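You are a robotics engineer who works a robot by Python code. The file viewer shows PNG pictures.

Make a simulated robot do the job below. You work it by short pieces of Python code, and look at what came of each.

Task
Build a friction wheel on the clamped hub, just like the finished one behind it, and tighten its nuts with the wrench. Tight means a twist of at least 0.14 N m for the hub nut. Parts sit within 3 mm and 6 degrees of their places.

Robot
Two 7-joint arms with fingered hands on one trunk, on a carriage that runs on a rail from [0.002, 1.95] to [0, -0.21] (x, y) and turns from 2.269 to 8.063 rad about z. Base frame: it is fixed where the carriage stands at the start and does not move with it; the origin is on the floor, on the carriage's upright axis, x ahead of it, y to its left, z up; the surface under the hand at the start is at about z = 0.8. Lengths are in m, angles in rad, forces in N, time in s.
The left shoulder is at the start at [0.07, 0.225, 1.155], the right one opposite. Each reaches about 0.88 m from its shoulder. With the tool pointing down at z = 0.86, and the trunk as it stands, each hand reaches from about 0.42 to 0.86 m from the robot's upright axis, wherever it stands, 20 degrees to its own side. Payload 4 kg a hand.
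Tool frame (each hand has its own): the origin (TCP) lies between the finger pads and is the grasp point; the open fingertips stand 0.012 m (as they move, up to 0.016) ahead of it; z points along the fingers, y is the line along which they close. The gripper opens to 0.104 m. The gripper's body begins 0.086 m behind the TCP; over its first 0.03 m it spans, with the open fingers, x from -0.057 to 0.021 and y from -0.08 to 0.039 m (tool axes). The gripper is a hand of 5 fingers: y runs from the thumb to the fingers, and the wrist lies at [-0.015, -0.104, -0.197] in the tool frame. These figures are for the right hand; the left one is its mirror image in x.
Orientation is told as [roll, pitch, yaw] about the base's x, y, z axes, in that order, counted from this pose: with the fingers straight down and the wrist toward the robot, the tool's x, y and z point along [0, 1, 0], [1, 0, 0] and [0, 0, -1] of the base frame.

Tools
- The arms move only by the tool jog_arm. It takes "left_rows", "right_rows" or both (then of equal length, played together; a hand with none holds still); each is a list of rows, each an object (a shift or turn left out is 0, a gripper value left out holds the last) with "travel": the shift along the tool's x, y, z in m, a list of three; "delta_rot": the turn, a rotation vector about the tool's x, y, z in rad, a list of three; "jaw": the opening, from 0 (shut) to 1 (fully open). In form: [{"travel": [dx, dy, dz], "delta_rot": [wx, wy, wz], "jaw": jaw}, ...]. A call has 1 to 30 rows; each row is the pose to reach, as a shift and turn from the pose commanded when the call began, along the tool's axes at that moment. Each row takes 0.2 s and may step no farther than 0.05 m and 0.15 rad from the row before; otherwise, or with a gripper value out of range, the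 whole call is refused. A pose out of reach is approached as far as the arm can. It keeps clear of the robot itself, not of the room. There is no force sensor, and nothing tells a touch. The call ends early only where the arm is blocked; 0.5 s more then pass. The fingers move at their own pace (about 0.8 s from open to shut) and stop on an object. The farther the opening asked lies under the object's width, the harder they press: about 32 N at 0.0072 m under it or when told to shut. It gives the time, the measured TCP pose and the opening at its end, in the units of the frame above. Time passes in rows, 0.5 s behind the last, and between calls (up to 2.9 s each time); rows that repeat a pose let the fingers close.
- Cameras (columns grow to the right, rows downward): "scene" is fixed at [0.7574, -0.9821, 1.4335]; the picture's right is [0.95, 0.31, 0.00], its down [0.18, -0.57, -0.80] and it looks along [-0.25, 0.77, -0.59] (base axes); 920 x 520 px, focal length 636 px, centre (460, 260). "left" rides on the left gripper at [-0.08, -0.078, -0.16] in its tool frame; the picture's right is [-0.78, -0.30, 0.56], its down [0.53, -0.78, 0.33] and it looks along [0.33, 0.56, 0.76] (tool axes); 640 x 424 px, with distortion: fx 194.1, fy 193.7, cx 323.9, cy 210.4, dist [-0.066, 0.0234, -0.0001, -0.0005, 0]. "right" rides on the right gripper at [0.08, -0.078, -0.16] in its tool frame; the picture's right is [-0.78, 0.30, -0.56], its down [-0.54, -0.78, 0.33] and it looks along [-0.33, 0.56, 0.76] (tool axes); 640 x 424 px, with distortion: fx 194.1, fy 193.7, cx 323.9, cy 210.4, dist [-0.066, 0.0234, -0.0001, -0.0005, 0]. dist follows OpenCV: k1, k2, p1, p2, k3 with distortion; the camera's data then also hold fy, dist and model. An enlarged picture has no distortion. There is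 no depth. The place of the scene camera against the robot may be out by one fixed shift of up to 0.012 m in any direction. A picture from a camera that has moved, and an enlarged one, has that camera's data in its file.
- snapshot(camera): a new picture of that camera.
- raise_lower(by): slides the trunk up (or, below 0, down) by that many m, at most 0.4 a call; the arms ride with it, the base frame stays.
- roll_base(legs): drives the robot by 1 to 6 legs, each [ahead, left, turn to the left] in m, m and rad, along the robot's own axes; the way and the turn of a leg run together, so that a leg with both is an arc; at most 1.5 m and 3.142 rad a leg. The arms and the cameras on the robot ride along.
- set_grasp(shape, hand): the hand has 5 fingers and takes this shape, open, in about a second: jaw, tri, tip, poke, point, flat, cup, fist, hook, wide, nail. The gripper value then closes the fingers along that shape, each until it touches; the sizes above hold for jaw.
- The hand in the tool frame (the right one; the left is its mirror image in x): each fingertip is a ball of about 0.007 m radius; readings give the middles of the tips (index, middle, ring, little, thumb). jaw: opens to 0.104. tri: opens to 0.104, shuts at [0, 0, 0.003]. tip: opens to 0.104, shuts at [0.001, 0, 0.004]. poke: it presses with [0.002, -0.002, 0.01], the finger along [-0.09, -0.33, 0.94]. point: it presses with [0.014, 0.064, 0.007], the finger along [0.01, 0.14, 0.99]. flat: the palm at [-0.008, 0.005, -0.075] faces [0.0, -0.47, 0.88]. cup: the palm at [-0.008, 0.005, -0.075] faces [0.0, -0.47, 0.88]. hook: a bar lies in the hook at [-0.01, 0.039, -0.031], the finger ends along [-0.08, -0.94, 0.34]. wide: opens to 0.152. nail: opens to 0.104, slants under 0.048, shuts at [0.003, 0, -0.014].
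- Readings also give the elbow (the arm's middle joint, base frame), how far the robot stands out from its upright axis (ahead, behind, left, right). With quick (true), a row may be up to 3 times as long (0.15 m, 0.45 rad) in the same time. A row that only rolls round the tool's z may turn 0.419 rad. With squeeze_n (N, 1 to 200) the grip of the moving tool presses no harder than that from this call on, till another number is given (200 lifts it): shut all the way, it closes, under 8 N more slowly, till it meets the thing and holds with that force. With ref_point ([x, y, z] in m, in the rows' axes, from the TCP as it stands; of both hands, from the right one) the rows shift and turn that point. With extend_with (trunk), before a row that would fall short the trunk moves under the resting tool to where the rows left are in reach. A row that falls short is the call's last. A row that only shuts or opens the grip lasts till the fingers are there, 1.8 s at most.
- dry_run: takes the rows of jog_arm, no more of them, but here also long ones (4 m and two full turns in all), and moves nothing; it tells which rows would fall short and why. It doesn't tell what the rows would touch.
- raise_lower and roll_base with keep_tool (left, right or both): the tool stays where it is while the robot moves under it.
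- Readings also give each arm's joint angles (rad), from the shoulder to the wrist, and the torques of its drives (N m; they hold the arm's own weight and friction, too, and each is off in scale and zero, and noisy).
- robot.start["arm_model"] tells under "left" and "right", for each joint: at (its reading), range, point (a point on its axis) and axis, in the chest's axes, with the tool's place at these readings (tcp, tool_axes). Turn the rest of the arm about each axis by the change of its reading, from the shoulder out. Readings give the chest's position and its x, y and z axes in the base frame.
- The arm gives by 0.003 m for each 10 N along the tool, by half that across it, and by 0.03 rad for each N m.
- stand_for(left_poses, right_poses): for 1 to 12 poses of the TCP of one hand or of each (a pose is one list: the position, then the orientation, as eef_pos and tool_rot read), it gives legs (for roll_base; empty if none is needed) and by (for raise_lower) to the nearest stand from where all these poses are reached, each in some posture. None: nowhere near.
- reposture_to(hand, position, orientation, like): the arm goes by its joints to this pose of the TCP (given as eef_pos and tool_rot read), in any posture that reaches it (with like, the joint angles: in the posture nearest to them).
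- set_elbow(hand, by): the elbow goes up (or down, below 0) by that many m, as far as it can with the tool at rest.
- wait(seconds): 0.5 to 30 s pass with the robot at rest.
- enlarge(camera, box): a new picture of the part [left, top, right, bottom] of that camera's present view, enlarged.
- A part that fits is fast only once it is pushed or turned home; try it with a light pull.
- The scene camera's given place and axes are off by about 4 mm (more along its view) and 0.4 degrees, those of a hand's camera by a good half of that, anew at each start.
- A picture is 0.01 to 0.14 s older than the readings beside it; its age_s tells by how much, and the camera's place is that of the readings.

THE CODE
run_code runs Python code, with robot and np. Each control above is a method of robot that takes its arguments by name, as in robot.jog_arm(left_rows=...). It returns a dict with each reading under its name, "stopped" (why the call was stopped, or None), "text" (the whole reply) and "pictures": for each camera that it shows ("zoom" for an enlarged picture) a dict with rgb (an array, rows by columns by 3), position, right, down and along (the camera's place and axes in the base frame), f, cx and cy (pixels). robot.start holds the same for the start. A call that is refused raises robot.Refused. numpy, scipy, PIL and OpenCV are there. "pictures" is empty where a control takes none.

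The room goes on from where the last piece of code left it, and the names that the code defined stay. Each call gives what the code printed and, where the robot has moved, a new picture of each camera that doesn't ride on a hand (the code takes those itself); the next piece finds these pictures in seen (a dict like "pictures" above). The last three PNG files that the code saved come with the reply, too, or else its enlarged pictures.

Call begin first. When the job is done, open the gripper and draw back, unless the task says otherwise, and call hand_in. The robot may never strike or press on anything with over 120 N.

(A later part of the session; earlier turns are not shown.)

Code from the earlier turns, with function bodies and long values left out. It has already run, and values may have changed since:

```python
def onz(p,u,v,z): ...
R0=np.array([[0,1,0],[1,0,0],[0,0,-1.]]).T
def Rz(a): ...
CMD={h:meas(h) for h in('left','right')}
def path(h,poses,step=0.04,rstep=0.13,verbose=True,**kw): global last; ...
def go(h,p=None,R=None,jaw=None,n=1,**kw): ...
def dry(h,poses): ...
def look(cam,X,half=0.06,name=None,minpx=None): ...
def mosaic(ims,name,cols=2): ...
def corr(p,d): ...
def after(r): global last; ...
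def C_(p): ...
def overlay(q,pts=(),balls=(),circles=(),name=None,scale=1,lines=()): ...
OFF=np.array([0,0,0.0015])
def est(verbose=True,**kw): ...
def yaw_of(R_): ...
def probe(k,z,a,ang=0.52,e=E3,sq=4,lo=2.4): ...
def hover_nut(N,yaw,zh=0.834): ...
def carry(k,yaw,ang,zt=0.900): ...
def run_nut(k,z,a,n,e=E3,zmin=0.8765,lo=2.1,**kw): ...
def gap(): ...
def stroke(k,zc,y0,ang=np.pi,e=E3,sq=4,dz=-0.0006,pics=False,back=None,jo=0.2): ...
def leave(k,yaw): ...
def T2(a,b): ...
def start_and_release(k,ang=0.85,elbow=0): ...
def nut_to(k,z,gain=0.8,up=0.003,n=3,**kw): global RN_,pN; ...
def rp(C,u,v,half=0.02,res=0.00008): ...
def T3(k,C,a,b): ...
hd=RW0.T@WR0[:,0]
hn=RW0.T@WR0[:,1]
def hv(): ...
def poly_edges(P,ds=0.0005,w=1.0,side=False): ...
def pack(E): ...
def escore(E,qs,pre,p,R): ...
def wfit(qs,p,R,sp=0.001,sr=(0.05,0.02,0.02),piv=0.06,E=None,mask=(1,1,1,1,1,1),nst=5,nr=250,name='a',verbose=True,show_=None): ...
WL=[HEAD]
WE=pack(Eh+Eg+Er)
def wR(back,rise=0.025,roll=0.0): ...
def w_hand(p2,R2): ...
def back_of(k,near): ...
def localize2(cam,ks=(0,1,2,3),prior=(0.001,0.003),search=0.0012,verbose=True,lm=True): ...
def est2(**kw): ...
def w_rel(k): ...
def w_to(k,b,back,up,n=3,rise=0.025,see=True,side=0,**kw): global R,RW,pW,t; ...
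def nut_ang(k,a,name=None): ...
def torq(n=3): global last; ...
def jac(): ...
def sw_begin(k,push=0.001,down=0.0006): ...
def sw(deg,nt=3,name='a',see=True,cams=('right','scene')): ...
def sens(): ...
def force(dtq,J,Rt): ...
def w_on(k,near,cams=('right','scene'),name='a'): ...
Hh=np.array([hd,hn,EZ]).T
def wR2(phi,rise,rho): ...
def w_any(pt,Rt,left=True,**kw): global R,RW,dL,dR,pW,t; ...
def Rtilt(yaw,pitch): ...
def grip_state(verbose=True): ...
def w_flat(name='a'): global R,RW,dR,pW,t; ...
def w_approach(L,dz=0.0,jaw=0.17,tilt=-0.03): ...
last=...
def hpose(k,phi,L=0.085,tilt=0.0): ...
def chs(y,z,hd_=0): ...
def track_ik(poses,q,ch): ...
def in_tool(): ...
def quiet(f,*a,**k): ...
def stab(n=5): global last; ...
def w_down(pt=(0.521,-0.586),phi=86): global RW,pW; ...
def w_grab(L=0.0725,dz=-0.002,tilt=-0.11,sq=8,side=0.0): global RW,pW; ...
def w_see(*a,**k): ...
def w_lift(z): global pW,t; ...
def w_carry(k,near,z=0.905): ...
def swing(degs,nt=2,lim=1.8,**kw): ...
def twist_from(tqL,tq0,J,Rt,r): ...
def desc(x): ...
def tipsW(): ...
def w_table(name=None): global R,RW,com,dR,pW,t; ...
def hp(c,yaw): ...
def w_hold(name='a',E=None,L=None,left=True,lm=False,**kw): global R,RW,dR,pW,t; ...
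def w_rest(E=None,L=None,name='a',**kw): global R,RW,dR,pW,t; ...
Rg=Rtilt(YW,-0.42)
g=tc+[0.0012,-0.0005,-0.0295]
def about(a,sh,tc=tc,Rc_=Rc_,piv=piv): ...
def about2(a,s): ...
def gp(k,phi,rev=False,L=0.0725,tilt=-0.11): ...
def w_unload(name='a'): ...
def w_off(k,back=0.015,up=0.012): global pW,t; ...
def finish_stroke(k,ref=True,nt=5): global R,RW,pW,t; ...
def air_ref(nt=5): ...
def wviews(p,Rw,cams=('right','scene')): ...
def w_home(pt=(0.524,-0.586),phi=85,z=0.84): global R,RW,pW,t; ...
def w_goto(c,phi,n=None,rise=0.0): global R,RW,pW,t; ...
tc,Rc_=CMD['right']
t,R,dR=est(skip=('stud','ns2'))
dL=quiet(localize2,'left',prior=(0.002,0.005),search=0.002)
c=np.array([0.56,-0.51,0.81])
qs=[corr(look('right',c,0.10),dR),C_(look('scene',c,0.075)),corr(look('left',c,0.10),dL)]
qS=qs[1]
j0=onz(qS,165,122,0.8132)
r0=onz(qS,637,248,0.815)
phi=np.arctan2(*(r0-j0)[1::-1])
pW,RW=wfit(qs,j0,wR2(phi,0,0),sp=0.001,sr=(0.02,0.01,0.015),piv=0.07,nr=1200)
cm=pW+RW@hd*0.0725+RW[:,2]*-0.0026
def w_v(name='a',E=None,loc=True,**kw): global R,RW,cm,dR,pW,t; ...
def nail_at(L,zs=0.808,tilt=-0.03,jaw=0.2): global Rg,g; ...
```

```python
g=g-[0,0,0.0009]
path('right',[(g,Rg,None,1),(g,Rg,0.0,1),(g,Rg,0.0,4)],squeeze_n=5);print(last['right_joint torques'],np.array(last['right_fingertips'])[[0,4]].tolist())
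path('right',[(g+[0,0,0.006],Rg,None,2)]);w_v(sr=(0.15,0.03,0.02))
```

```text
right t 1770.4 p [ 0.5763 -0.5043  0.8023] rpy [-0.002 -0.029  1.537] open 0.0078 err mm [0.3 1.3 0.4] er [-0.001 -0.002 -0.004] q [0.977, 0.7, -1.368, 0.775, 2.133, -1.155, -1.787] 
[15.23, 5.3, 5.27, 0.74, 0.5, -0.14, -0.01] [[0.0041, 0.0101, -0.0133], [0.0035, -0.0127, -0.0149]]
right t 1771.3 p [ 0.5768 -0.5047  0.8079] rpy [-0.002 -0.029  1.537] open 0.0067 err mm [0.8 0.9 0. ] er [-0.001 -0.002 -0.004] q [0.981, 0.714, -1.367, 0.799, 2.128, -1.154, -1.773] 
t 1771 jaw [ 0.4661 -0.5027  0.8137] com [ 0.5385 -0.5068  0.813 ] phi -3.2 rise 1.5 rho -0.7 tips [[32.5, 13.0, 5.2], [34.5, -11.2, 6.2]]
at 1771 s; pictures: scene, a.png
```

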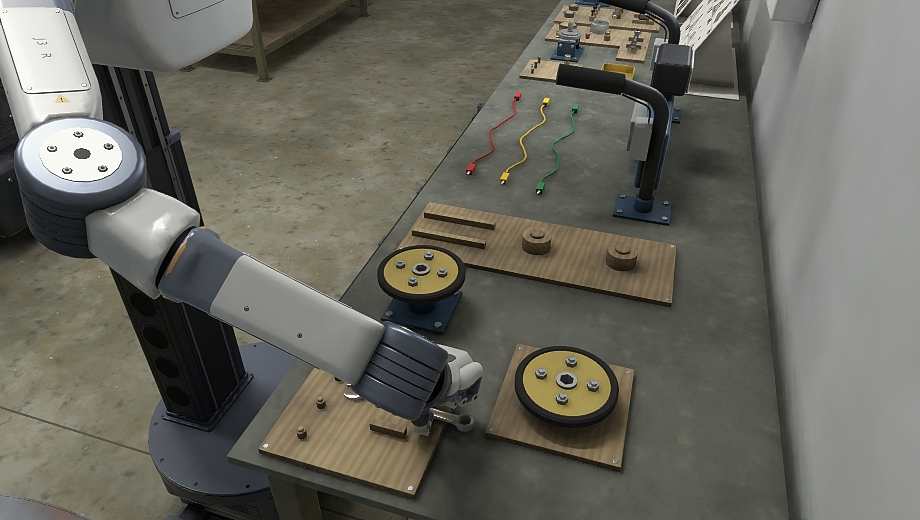

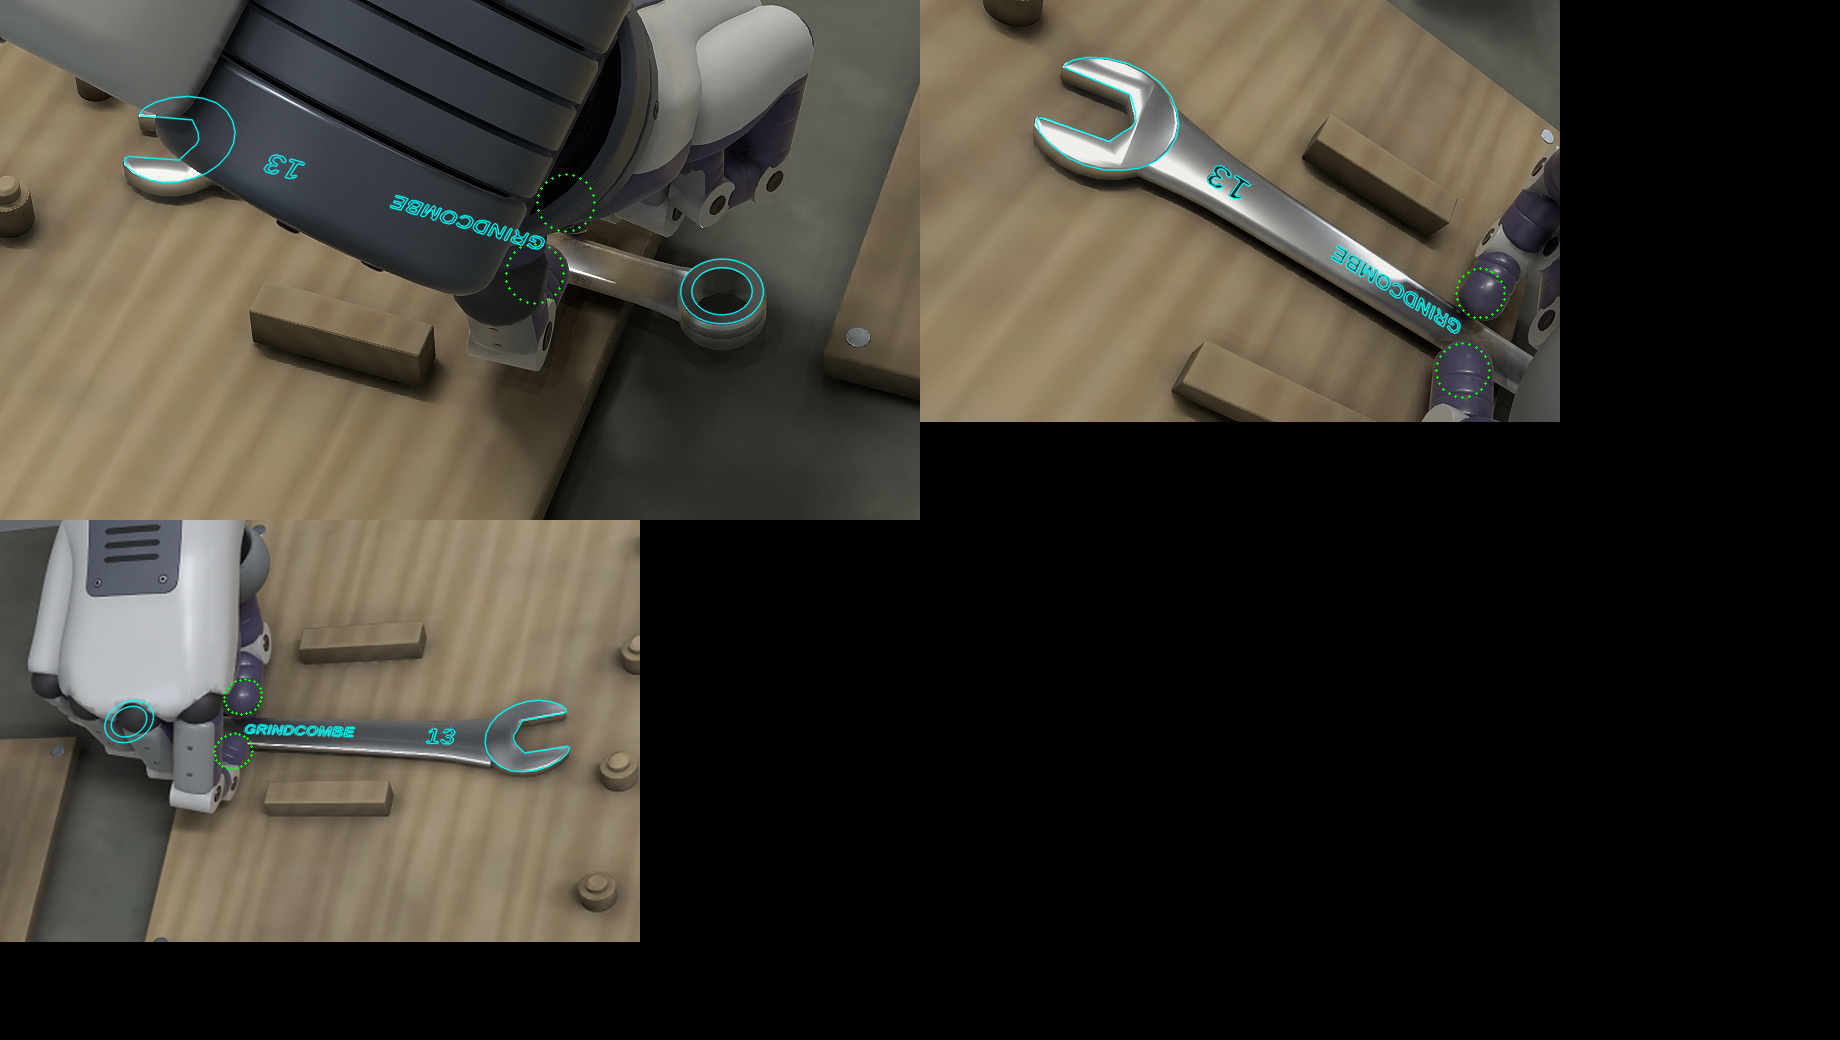

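```python
s=np.array([0.034,0.003,0])
path('right',[(g+[0,0,0.008],Rg,None,1),(g+s+[0,0,0.008],Rg,None,7),(g+s+[0,0,0.0035],Rg,None,2)])
pW=pW+[0.034,0.001,0];w_v(None,sr=(0.1,0.03,0.03))
path('right',[(g+s+[0,0,0.003],Rg,0.12,2),(g+s+[0,0,0.003],Rg,0.2,2),(g+s+[0,0,0.025],Rg,None,3)]);w_v(sr=(0.1,0.03,0.03))
```

```text
right t 1773.9 p [ 0.6126 -0.5019  0.8048] rpy [-0.003 -0.03   1.537] open 0.0067 err mm [ 2.6  0.7 -0.6] er [-0.    -0.003 -0.004] q [1.033, 0.524, -1.337, 0.449, 2.122, -1.267, -1.895] 
t 1774 jaw [ 0.5006 -0.4996  0.813 ] com [ 0.573  -0.5039  0.8118] phi -3.4 rise 1.1 rho -1.1 tips [[32.4, 13.4, 4.9], [34.5, -10.9, 5.7]]
right t 1776.4 p [ 0.612  -0.503   0.8277] rpy [-0.003 -0.029  1.535] open 0.0196 err mm [ 2.  -0.4  0.8] er [-0.001 -0.003 -0.006] q [1.047, 0.599, -1.335, 0.595, 2.101, -1.251, -1.81] 
t 1776 jaw [ 0.5006 -0.4999  0.8134] com [ 0.573 -0.504  0.812] phi -3.2 rise 1.0 rho -1.6 tips [[33.8, 20.3, 26.4], [34.1, -16.3, 26.1]]
at 1776 s; pictures: scene, a.png
```

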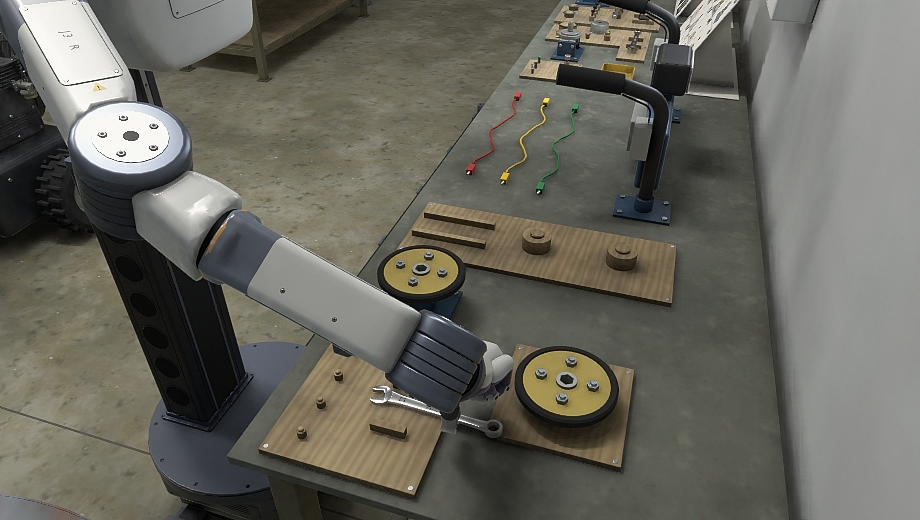

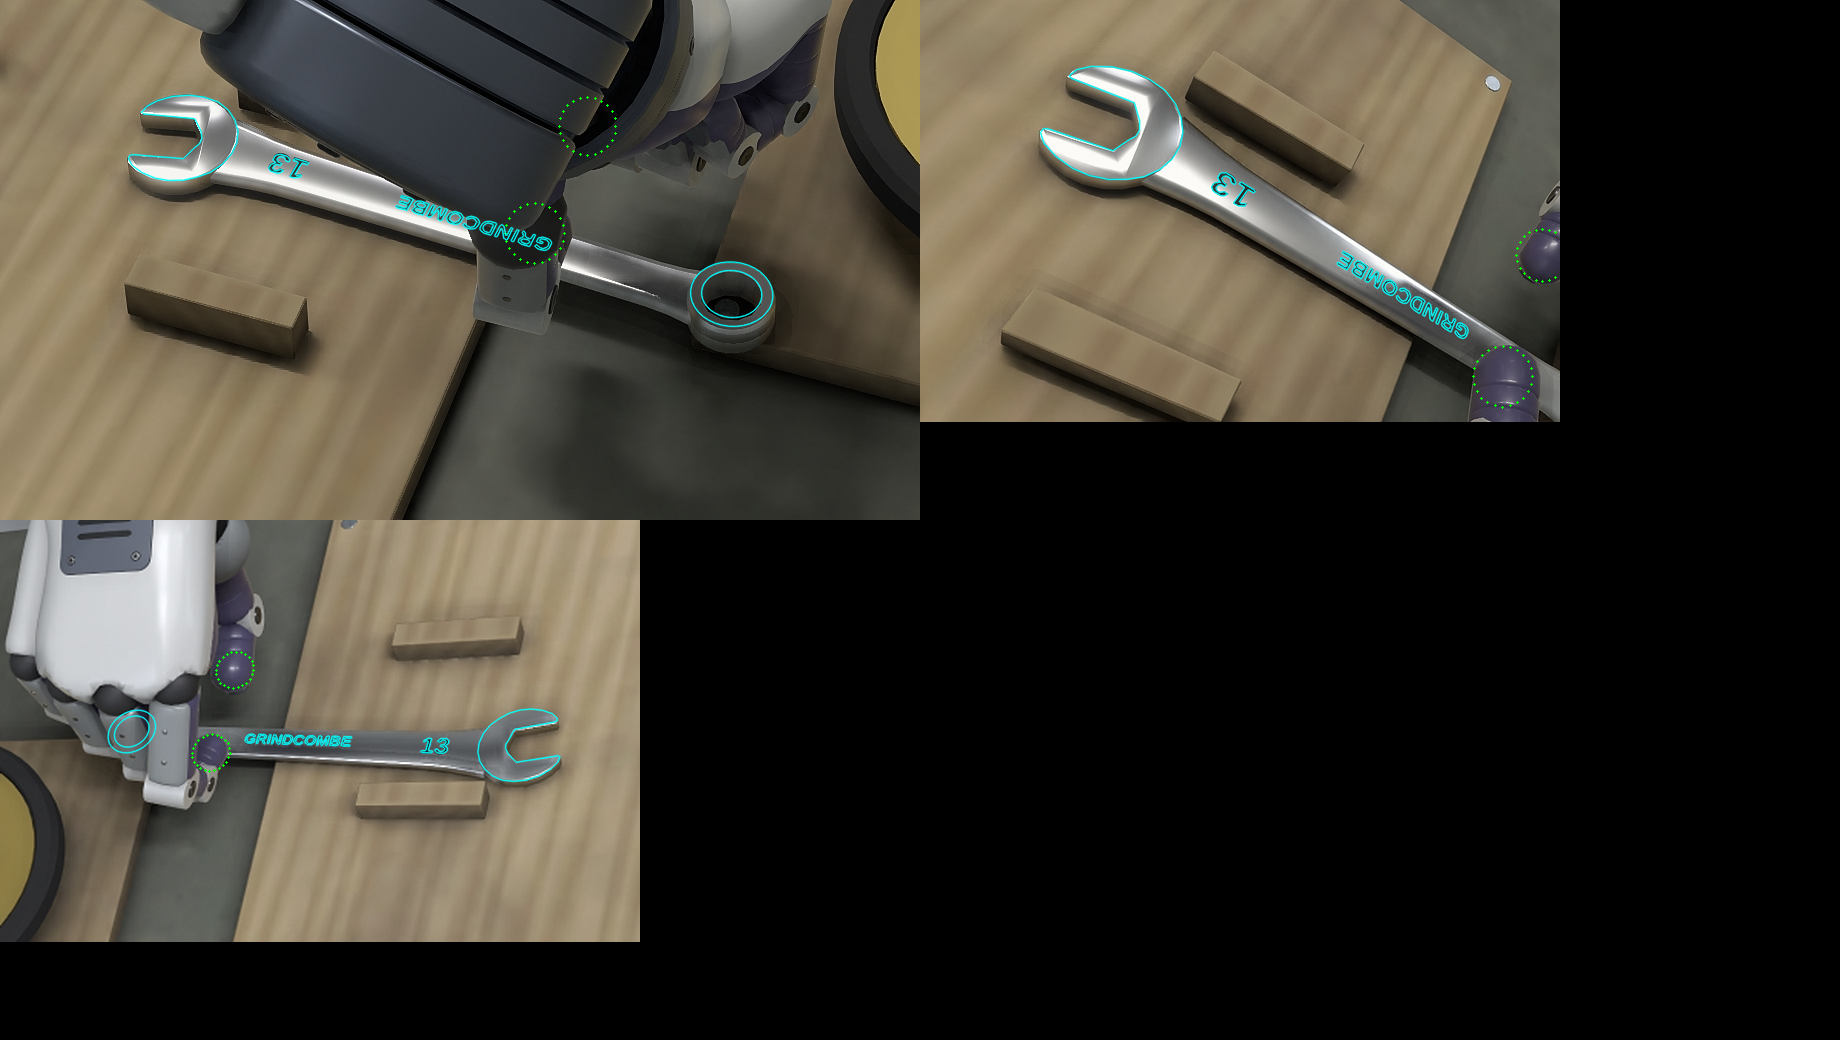

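```python
nail_at(0.0708);g=g-[0,0,0.0009]
path('right',[(g,Rg,None,1),(g,Rg,0.0,1),(g,Rg,0.0,4)],squeeze_n=5);print(last['right_joint torques'],np.array(last['right_fingertips'])[[0,4]].tolist())
path('right',[(g+[0,0,0.012],Rg,None,3)]);pW=pW+[0,0,0.009];w_v(sr=(0.2,0.08,0.03),sp=0.002)
```

```text
t 1778 jaw [ 0.5005 -0.4998  0.8134] com [ 0.5729 -0.5037  0.8117] phi -3.0 rise 0.7 rho -1.2 tips [[-1.8, 18.6, 27.0], [-2.3, -18.1, 27.1]]
right t 1779.3 p [ 0.5762 -0.5027  0.8024] rpy [-0.002 -0.029  1.52 ] open 0.0196 err mm [ 1.3  0.9 -1.2] er [-0.001 -0.002  0.005] q [0.967, 0.712, -1.353, 0.806, 2.115, -1.136, -1.756] 
[15.52, 5.66, 6.34, 0.8, 0.8, -0.13, 0.01]
right t 1781.2 p [ 0.5763 -0.5039  0.8028] rpy [-0.004 -0.029  1.519] open 0.0078 err mm [ 1.4 -0.3  0.1] er [-0.001 -0.004  0.004] q [0.967, 0.712, -1.353, 0.806, 2.115, -1.136, -1.756] 
[14.8, 4.24, 5.46, 0.37, 0.73, -0.16, -0.01] [[0.0043, 0.0106, -0.0147], [0.0021, -0.013, -0.0162]]
right t 1782.3 p [ 0.5763 -0.5019  0.8154] rpy [-0.004 -0.029  1.52 ] open 0.0077 err mm [1.4 1.7 0.7] er [-0.001 -0.004  0.005] q [0.977, 0.738, -1.351, 0.855, 2.105, -1.138, -1.723] 
t 1782 jaw [ 0.4999 -0.5062  0.8174] com [ 0.5723 -0.5073  0.8216] phi -1.6 rise 5.3 rho 18.3 tips [[-1.1, 14.2, 0.4], [-0.1, -7.7, 7.0]]
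at 1782 s; pictures: scene, a.png
```

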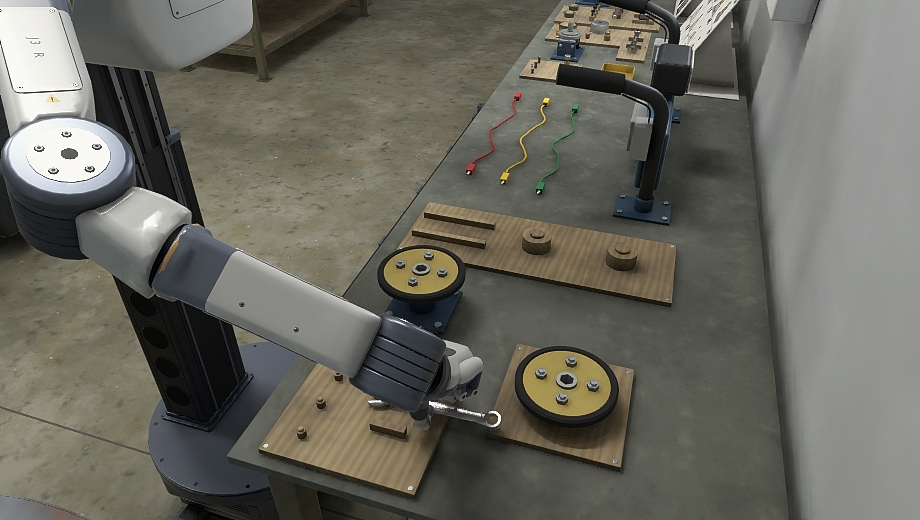

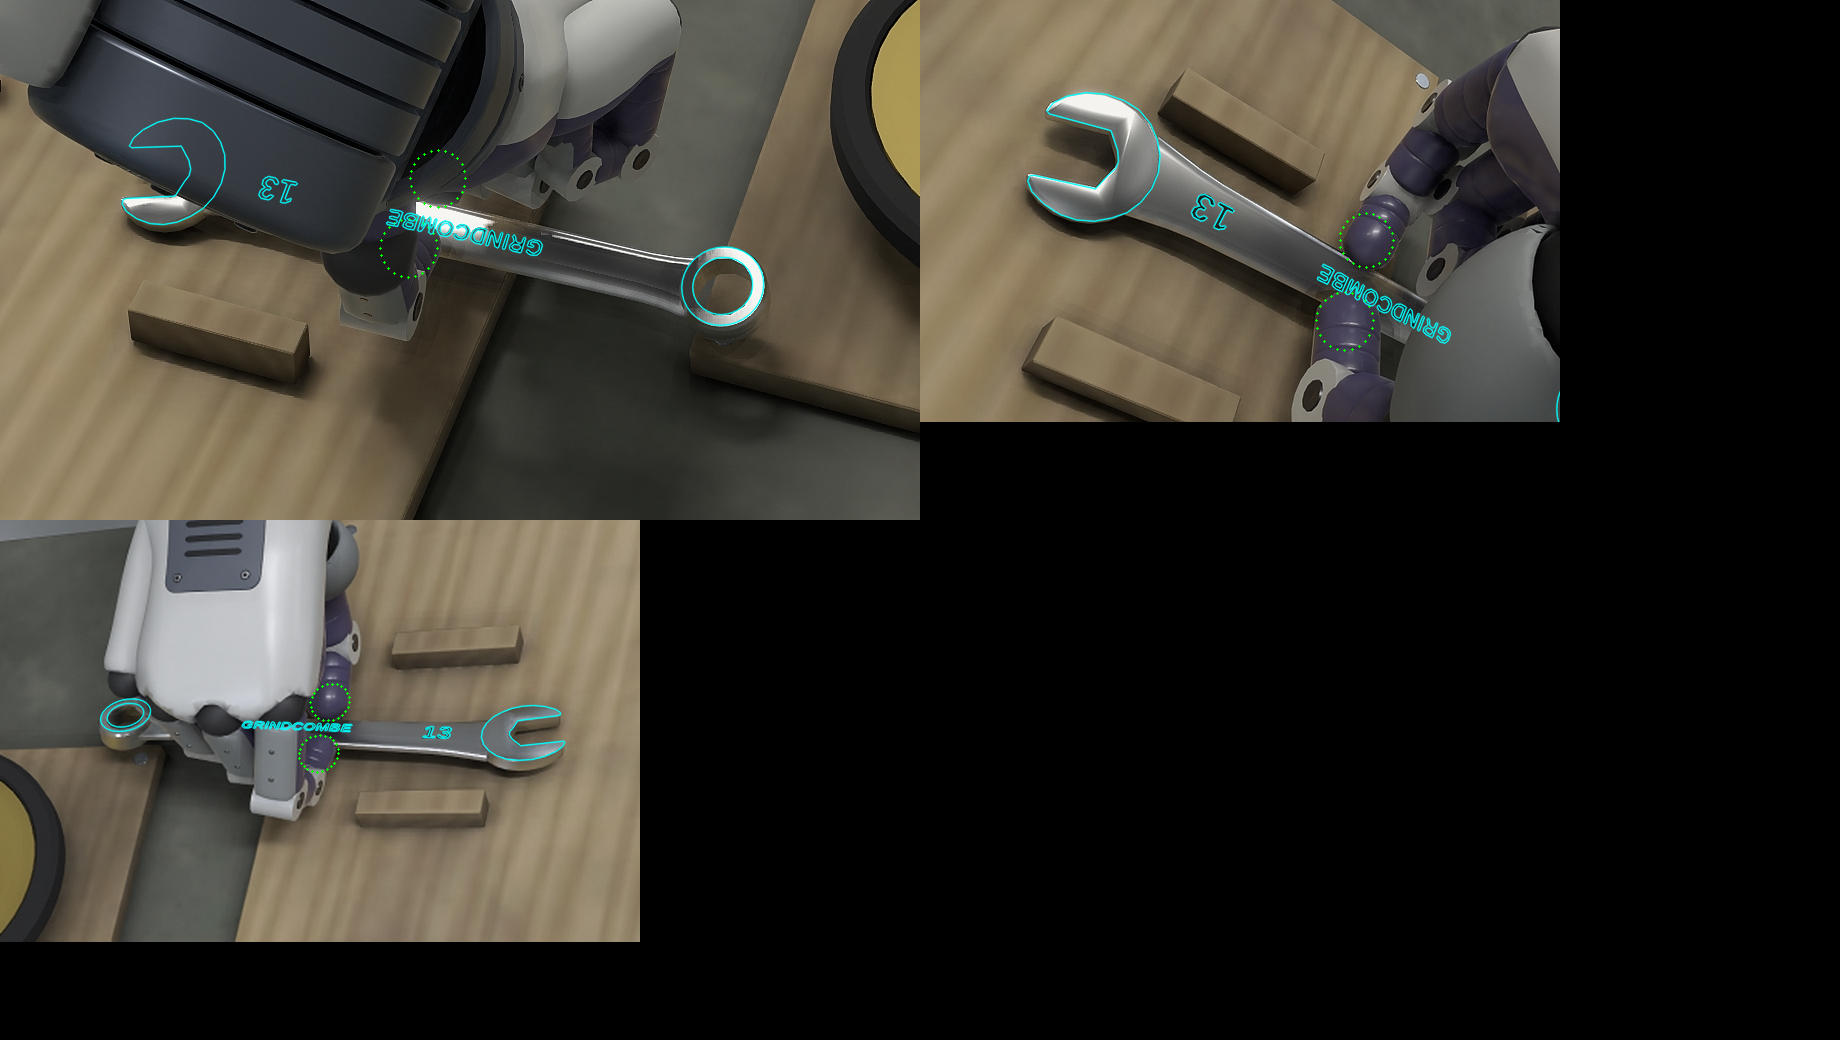

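```python
path('right',[(g+[0,0,0.024],Rg,None,4)]);pW=pW+[0,0,0.011];w_v(None,sr=(0.15,0.08,0.03),sp=0.002)
path('right',[(g+[0,0,0.038],Rg,None,4)]);pW=pW+[0,0,0.014];w_v(sr=(0.15,0.08,0.03),sp=0.002)
```

```text
right t 1783.5 p [ 0.5757 -0.5017  0.826 ] rpy [-0.004 -0.029  1.52 ] open 0.0071 err mm [ 0.8  1.9 -0.7] er [-0.001 -0.004  0.005] q [1.011, 0.766, -1.391, 0.904, 2.128, -1.127, -1.696] 
t 1784 jaw [ 0.4998 -0.5055  0.8297] com [ 0.5723 -0.5064  0.834 ] phi -1.4 rise 5.3 rho 20.2 tips [[-1.2, 14.3, 0.3], [0.9, -7.3, 8.3]]
right t 1784.7 p [ 0.5768 -0.5037  0.8404] rpy [-0.004 -0.029  1.519] open 0.007 err mm [ 1.9 -0.1 -0.3] er [-0.001 -0.004  0.004] q [1.026, 0.792, -1.386, 0.948, 2.115, -1.136, -1.663] 
t 1785 jaw [ 0.5001 -0.5065  0.8434] com [ 0.5724 -0.5079  0.8484] phi -1.9 rise 5.9 rho 20.4 tips [[-1.1, 14.5, -0.5], [-0.3, -6.8, 7.8]]
at 1785 s; pictures: scene, a.png
```

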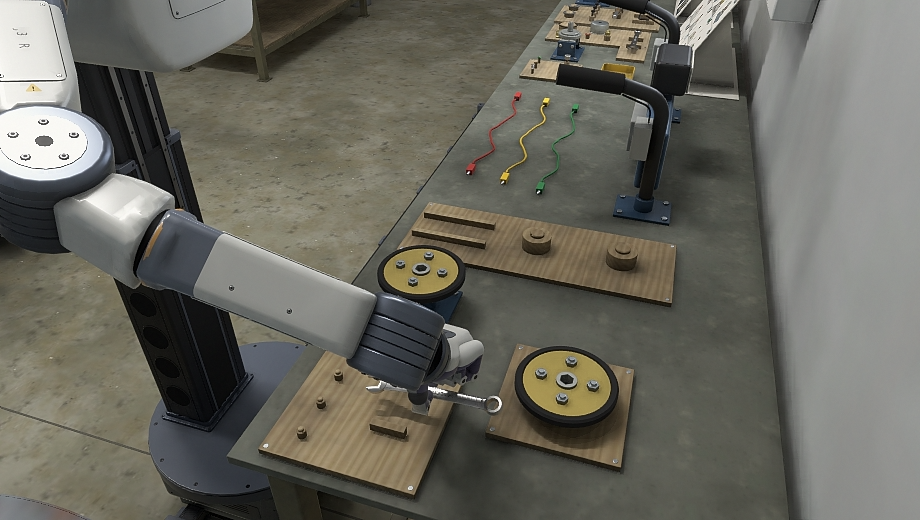

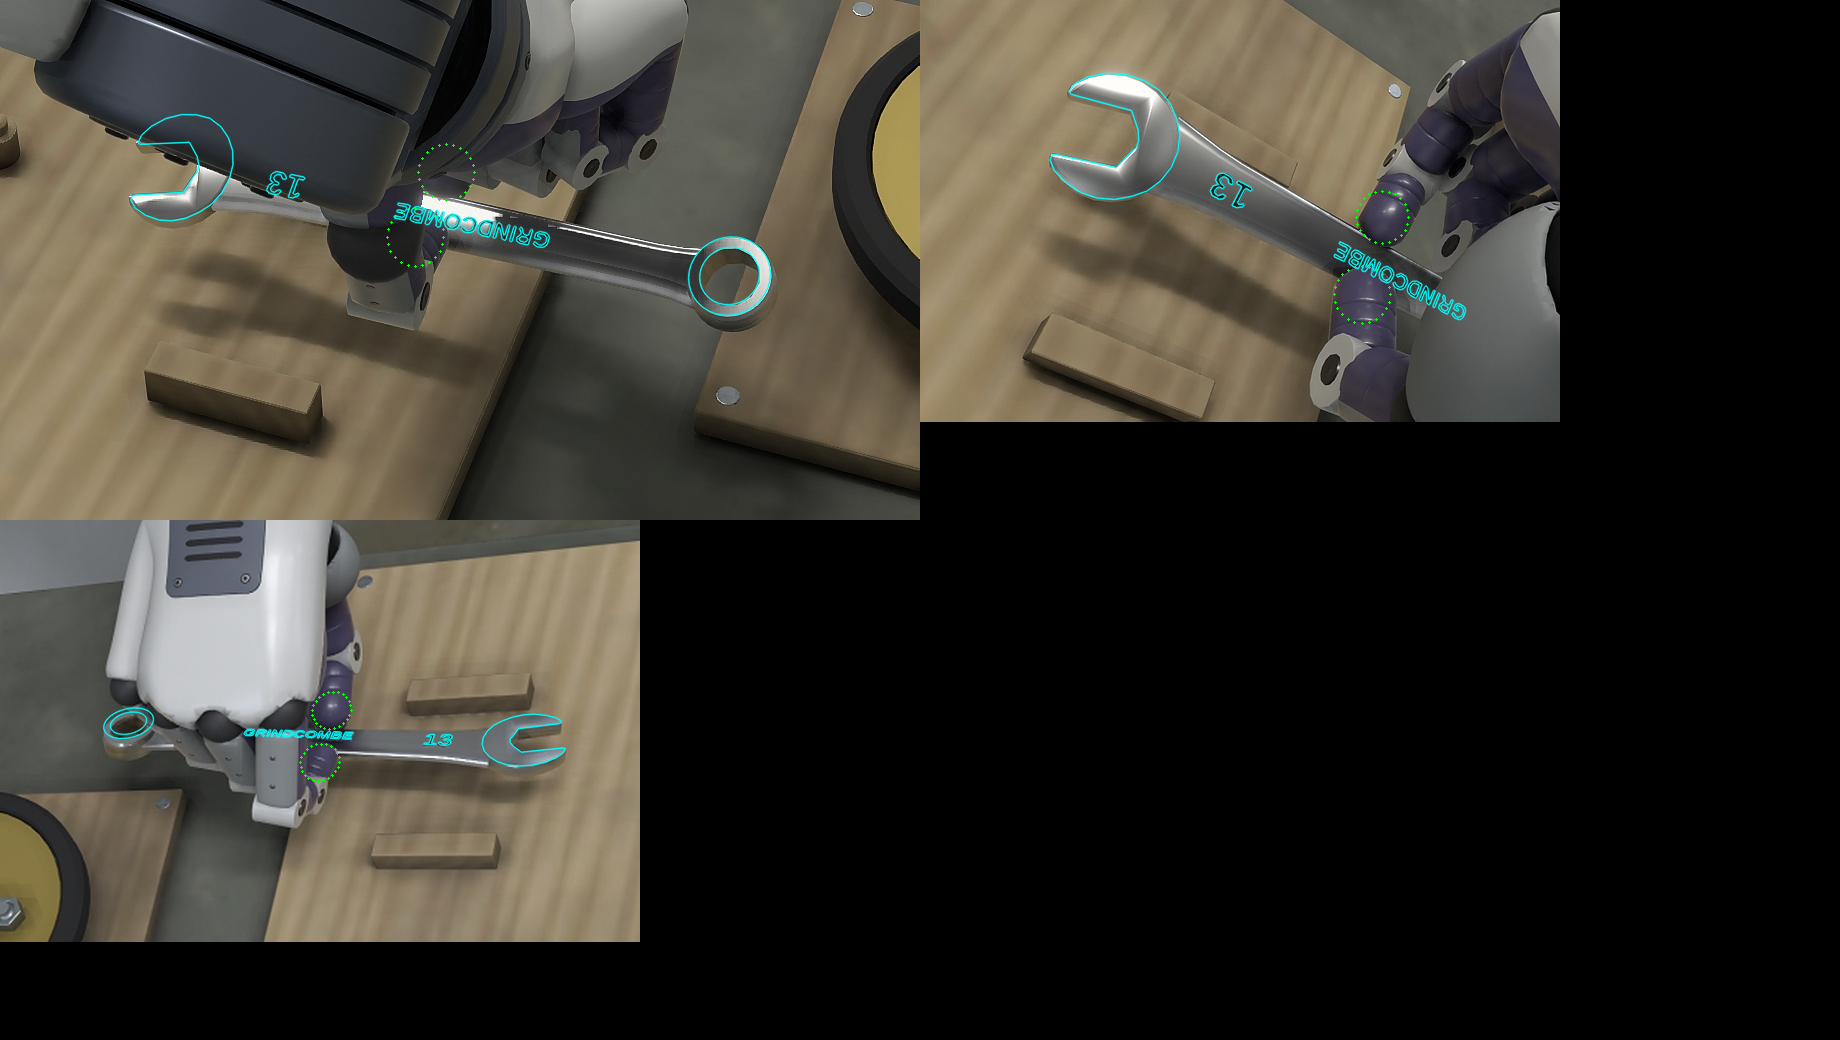

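```python
tc,Rc_=CMD['right'];y0=yaw_of(Rc_);e_=Rc_.T@(tc-cm);dy=np.radians(85+1.9)
def hp(c,dyaw):
    Rg=Rz(dyaw)@Rc_;return np.array(c)+Rg@e_,Rg
P=[(*hp([0.545,-0.513,0.85],0.3),None,6),(*hp([0.53,-0.513,0.85],0.9),None,8),(*hp([0.527,-0.513,0.848],dy),None,8),(*hp([0.527,-0.513,0.835],dy),None,4)]
tx=dry('right',[(p[0],p[1],None,1) for p in P]);print(tx[:200])
if 'short' not in tx:
    path('right',P);D=Rz(dy);pW=np.array([0.527,-0.513,0.835])+D@(pW-cm);RW=D@RW;w_v(sr=(0.15,0.08,0.03),sp=0.002)
```

```text
every row is in reach
right fingertips at the last pose, as now bent (base frame): [[0.515, -0.512, 0.841], [0.53, -0.502, 0.884], [0.534, -0.485, 0.891], [0.536, -0.474, 0.897], [0.537, -0.514, 0.841
right t 1790.3 p [ 0.5244 -0.5096  0.8262] rpy [-0.005 -0.03   3.032] open 0.0071 err mm [ 1.5  0.7 -1.1] er [ 0.005 -0.001 -0.   ] q [1.148, 0.506, -1.63, 0.731, 1.749, -1.758, -2.81] 
t 1790 jaw [ 0.5224 -0.5836  0.8188] com [ 0.5266 -0.5128  0.8341] phi 86.0 rise 14.2 rho 15.9 tips [[-0.2, 14.4, 1.8], [0.1, -7.5, 8.3]]
at 1790 s; pictures: scene, a.png
```

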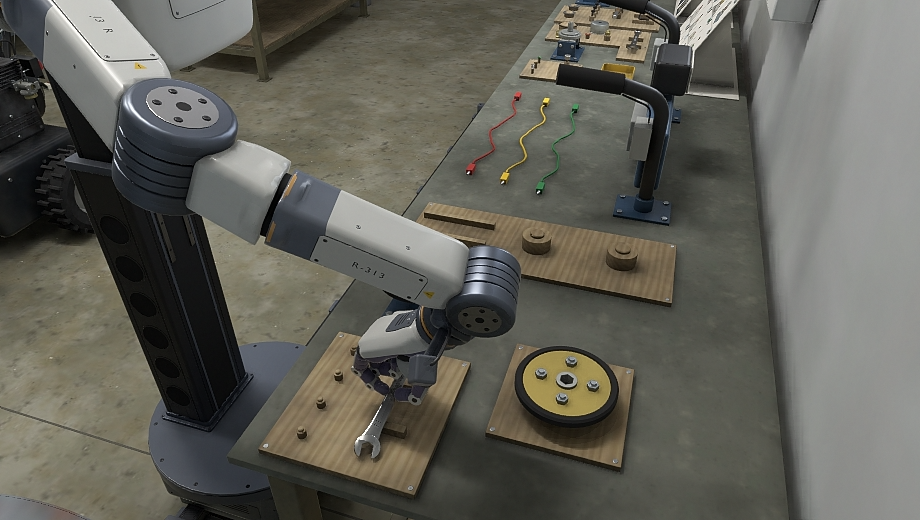

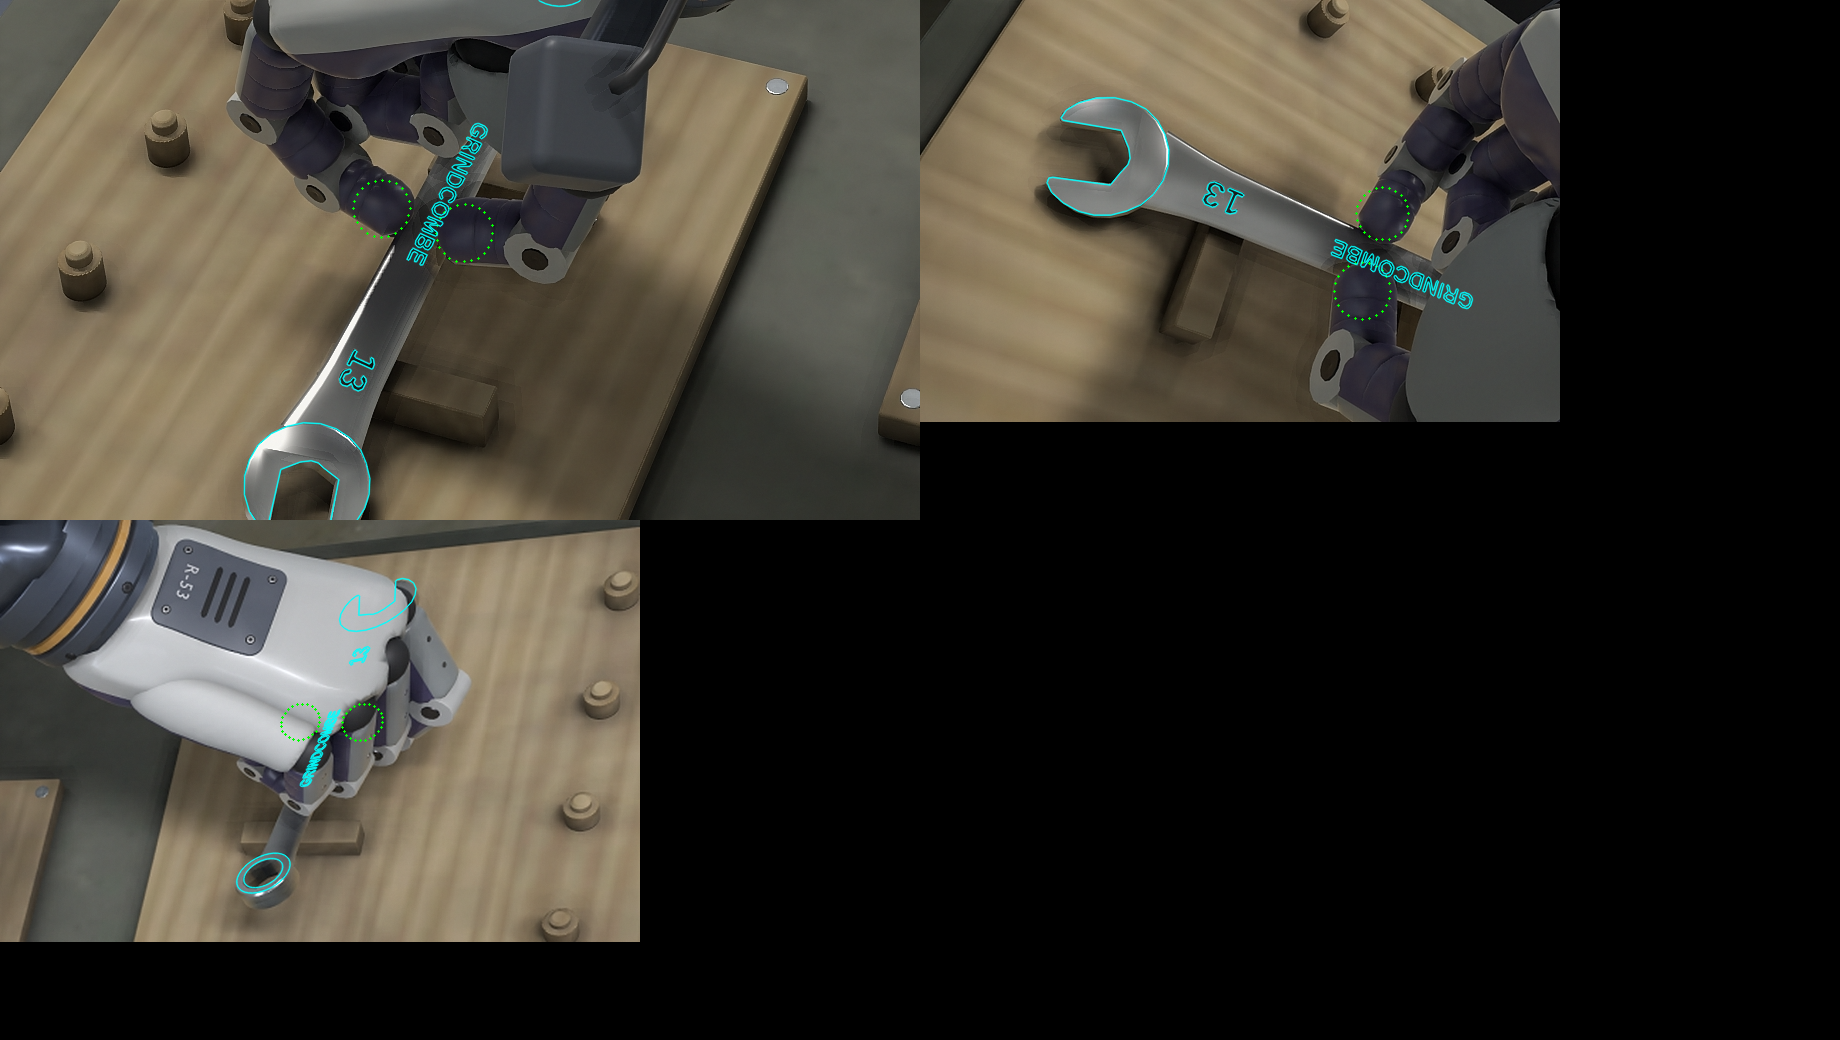

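```python
tc,Rc_=CMD['right'];d=np.array([0,0,0.8228-cm[2]])
path('right',[(tc+d,Rc_,None,5),(tc+d,Rc_,0.12,2),(tc+d,Rc_,0.22,2),(tc+d+[0,0,0.06],Rc_,None,5)])
after(robot.set_grasp(shape='tri',hand='right'));go('right',jaw=0.22,n=2)
RW=wR2(np.radians(86),0,0);pW=np.array([0.5224,-0.585,0.8249]);w_v(sp=0.002)
```

```text
right t 1794.1 p [ 0.5236 -0.5097  0.8761] rpy [-0.005 -0.028  3.032] open 0.0223 err mm [0.7 0.6 0.1] er [ 0.005 -0.003 -0.   ] q [1.225, 0.597, -1.628, 0.908, 1.782, -1.81, -2.712] 
right t 1797.4 p [ 0.5237 -0.5096  0.876 ] rpy [-0.005 -0.03   3.032] open 0.0239 err mm [0. 0. 0.] er [0. 0. 0.] q [1.225, 0.595, -1.627, 0.906, 1.782, -1.812, -2.714] 
t 1797 jaw [ 0.5227 -0.5851  0.825 ] com [ 0.5271 -0.5128  0.8224] phi 86.5 rise 0.0 rho 0.5 tips [[-7.0, 23.9, 47.6], [-0.1, -13.2, 48.7]]
at 1797 s; pictures: scene, a.png
```

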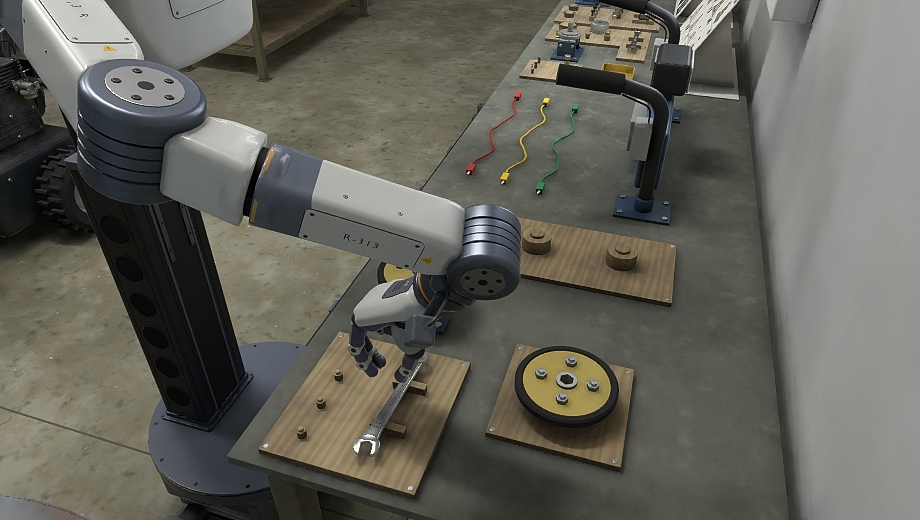

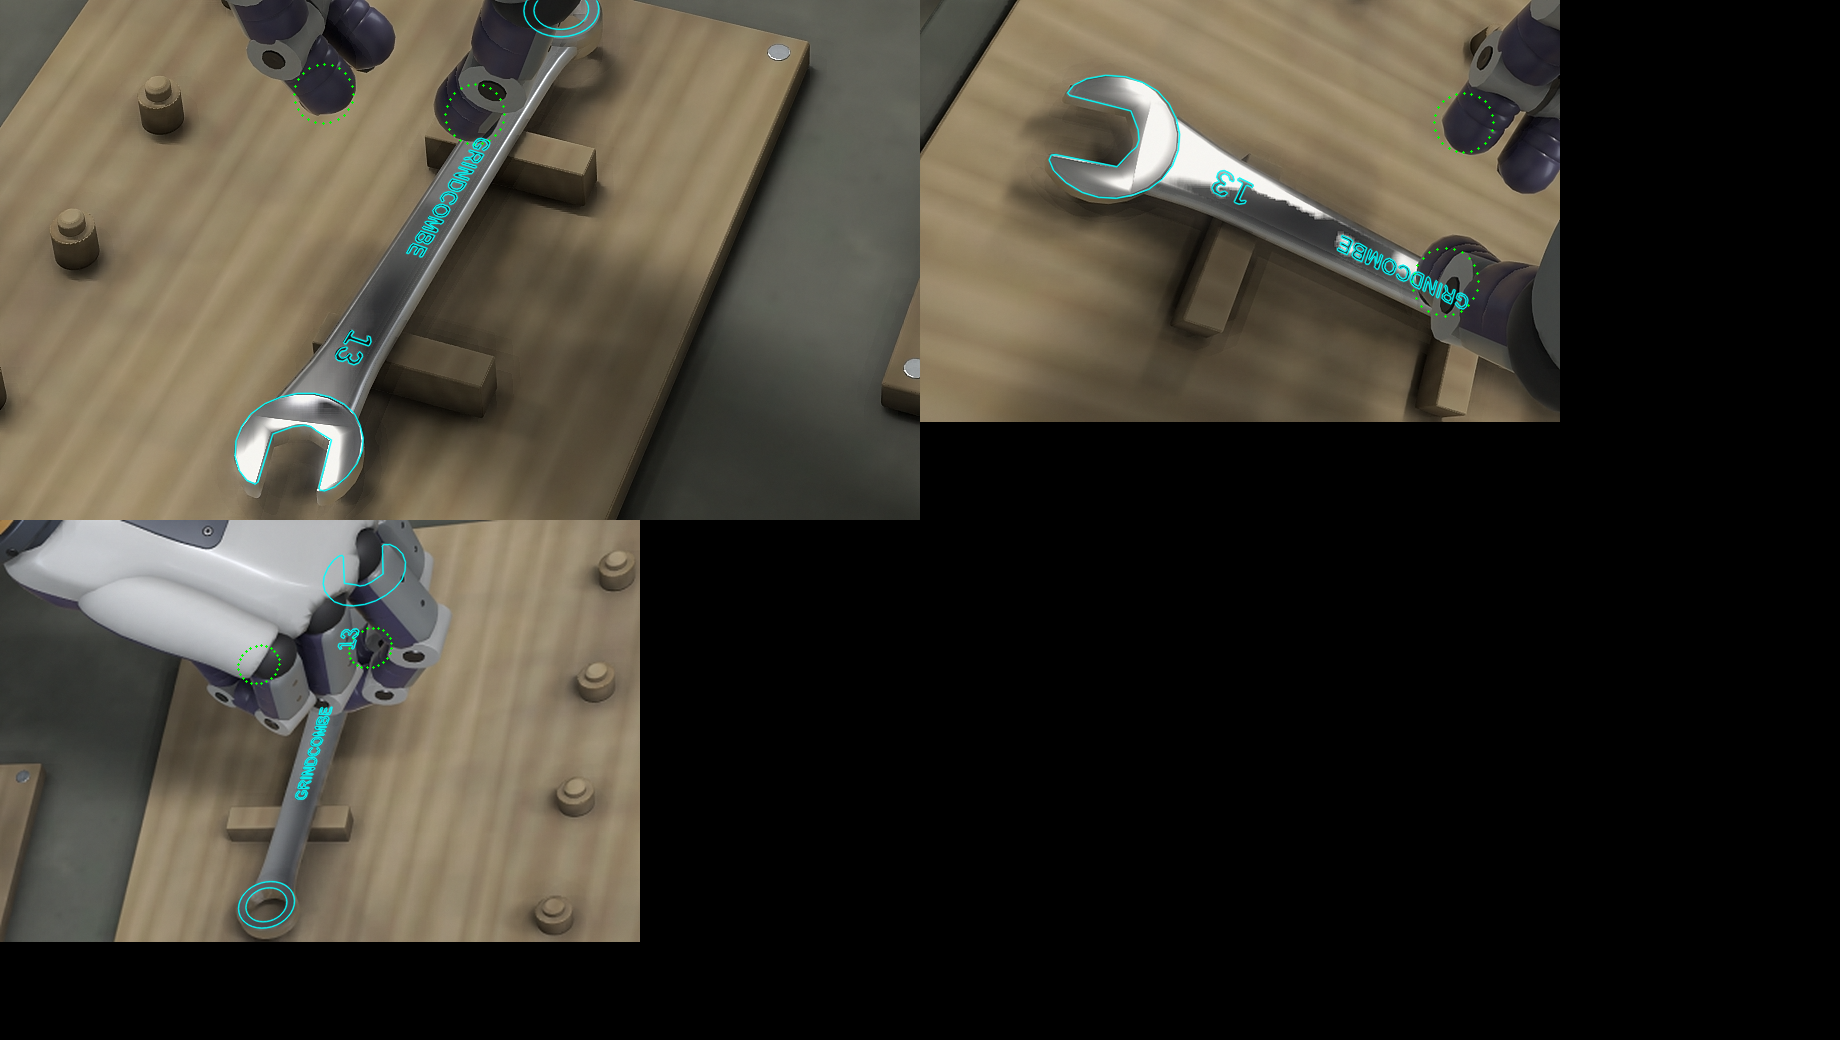

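```python
q0=np.array([0.6,0.8,-0.8,1.5,0.6,-0.9,0.5])
for y,z,h in [(0.15,1.25,-0.3),(0.2,1.25,-0.2),(0.2,1.25,-0.4),(0.25,1.25,-0.1),(0.25,1.22,-0.3),(0.25,1.28,-0.3),(0.3,1.22,-0.1),(0.3,1.22,-0.3),(0.3,1.2,0.0),(0.35,1.2,0.0)]:
    ch=chs(y,z,h)
    o0=track_ik([(np.array([0.53,-0.511,0.826]),Rtilt(0,-0.11))],q0,ch)
    out=track_ik([gp(0,np.radians(a)) for a in np.linspace(250,110,15)],o0[0][0],ch)
    print((y,z,h),'rests err %.3f m %.2f q4 %.2f'%(o0[0][1],o0[0][2],o0[0][0][3]),'| err',np.round(max(o[1] for o in out),3),'margin',[float(round(o[2],2)) for o in out[::2]],np.round(out[-2][0],2))
print(last['text'][-900:])
```

```text
(0.15, 1.25, -0.3) rests err 0.000 m 0.55 q4 0.58 | err 0.182 margin [0.74, 0.61, 0.52, 0.27, 0.18, 0.12, 0.0, 0.0] [ 1.31  0.44 -1.72  1.15  1.42 -2.01  3.  ]
(0.2, 1.25, -0.2) rests err 0.038 m 0.12 q4 0.15 | err 0.195 margin [0.81, 0.66, 0.58, 0.36, 0.2, 0.18, 0.0, 0.0] [ 1.26  0.69 -1.63  1.27  1.34 -2.01  3.  ]
(0.2, 1.25, -0.4) rests err 0.248 m 0.09 q4 0.13 | err 1.613 margin [0.0, 0.0, 0.0, 0.0, 0.0, 0.0, 0.0, 0.0] [ 1.22 -0.13 -0.79  0.03  0.22 -1.98  2.39]
(0.25, 1.25, -0.1) rests err 0.244 m 0.09 q4 0.13 | err 0.003 margin [0.92, 0.74, 0.64, 0.51, 0.28, 0.19, 0.1, 0.0] [ 1.46  0.87 -2.    1.33  1.51 -1.81  2.99]
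(0.25, 1.22, -0.3) rests err 0.334 m 0.09 q4 0.13 | err 0.001 margin [0.98, 0.8, 0.71, 0.43, 0.25, 0.21, 0.17, 0.05] [ 1.56  0.54 -2.09  1.15  1.61 -1.82  2.9 ]
(0.25, 1.28, -0.3) rests err 0.497 m 0.09 q4 0.12 | err 0.001 margin [1.08, 0.9, 0.78, 0.48, 0.29, 0.23, 0.19, 0.09] [ 1.38  0.51 -1.97  1.03  1.48 -1.79  2.87]
(0.3, 1.22, -0.1) rests err 0.466 m 0.09 q4 0.12 | err 1.635 margin [0.0, 0.0, 0.0, 0.0, 0.0, 0.0, 0.0, 0.0] [ 1.24  0.37 -0.69  0.03  0.19 -1.99  2.17]
(0.3, 1.22, -0.3) rests err 0.625 m 0.09 q4 0.12 | err 0.001 margin [1.16, 0.96, 0.84, 0.53, 0.32, 0.23, 0.2, 0.13] [ 1.51  0.58 -2.03  1.03  1.5  -1.83  2.76]
(0.3, 1.2, 0.0) rests err 0.375 m 0.09 q4 0.12 | err 0.001 margin [0.82, 0.78, 0.66, 0.61, 0.35, 0.16, 0.11, 0.04] [ 1.54  1.13 -1.96  1.39  1.44 -1.89  2.87]
(0.35, 1.2, 0.0) rests err 0.686 m 0.09 q4 0.12 | err 0.001 margin [0.94, 0.86, 0.7, 0.5, 0.44, 0.23, 0.14, 0.12] [ 1.49  1.16 -1.89  1.26  1.36 -1.88  2.72]
.552, 1.92, 1.794, -1.164, 0.442]
left_joint torques: [13.27, -1.79, 8.17, -2.4, -0.17, 0.61, 0.22]
left_elbow: [0.3049, 0.241, 1.4192]
right_eef_pos: [0.5237, -0.5096, 0.876]
right_tool_rot: [-0.005, -0.03, 3.032]
right_opening: 0.0239
right_shape: tri
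right_fingertips: [[0.0096, 0.0178, 0.0041], [-0.009, 0.0177, 0.0029], [-0.0247, -0.0074, -0.0557], [-0.0368, -0.0081, -0.0616], [0.0009, -0.0188, 0.0023]]
right_joint angles: [1.225, 0.595, -1.627, 0.906, 1.782, -1.812, -2.714]
right_joint torques: [17.35, 2.23, 5.74, -0.62, 0.44, -0.75, -0.02]
right_elbow: [0.3482, -0.5877, 1.1877]
right joints allow a turn about the tool's z of: [2.269, -0.349]
trunk travel left (down, up): [-0.782, 0.158]
robot x, y, heading: [0.0032, -0.1927, 0.003]
stands out: [0.692, 0.228, 2.361, 0.462]
chest position: [0.0007, -0.1911, 1.2874]
chest axes: [[1.0, 0.0059, 0.0], [-0.0059, 1.0, 0.0], [0.0, 0.0, 1.0]]
at 1797 s; pictures: none, as the robot has not moved
```

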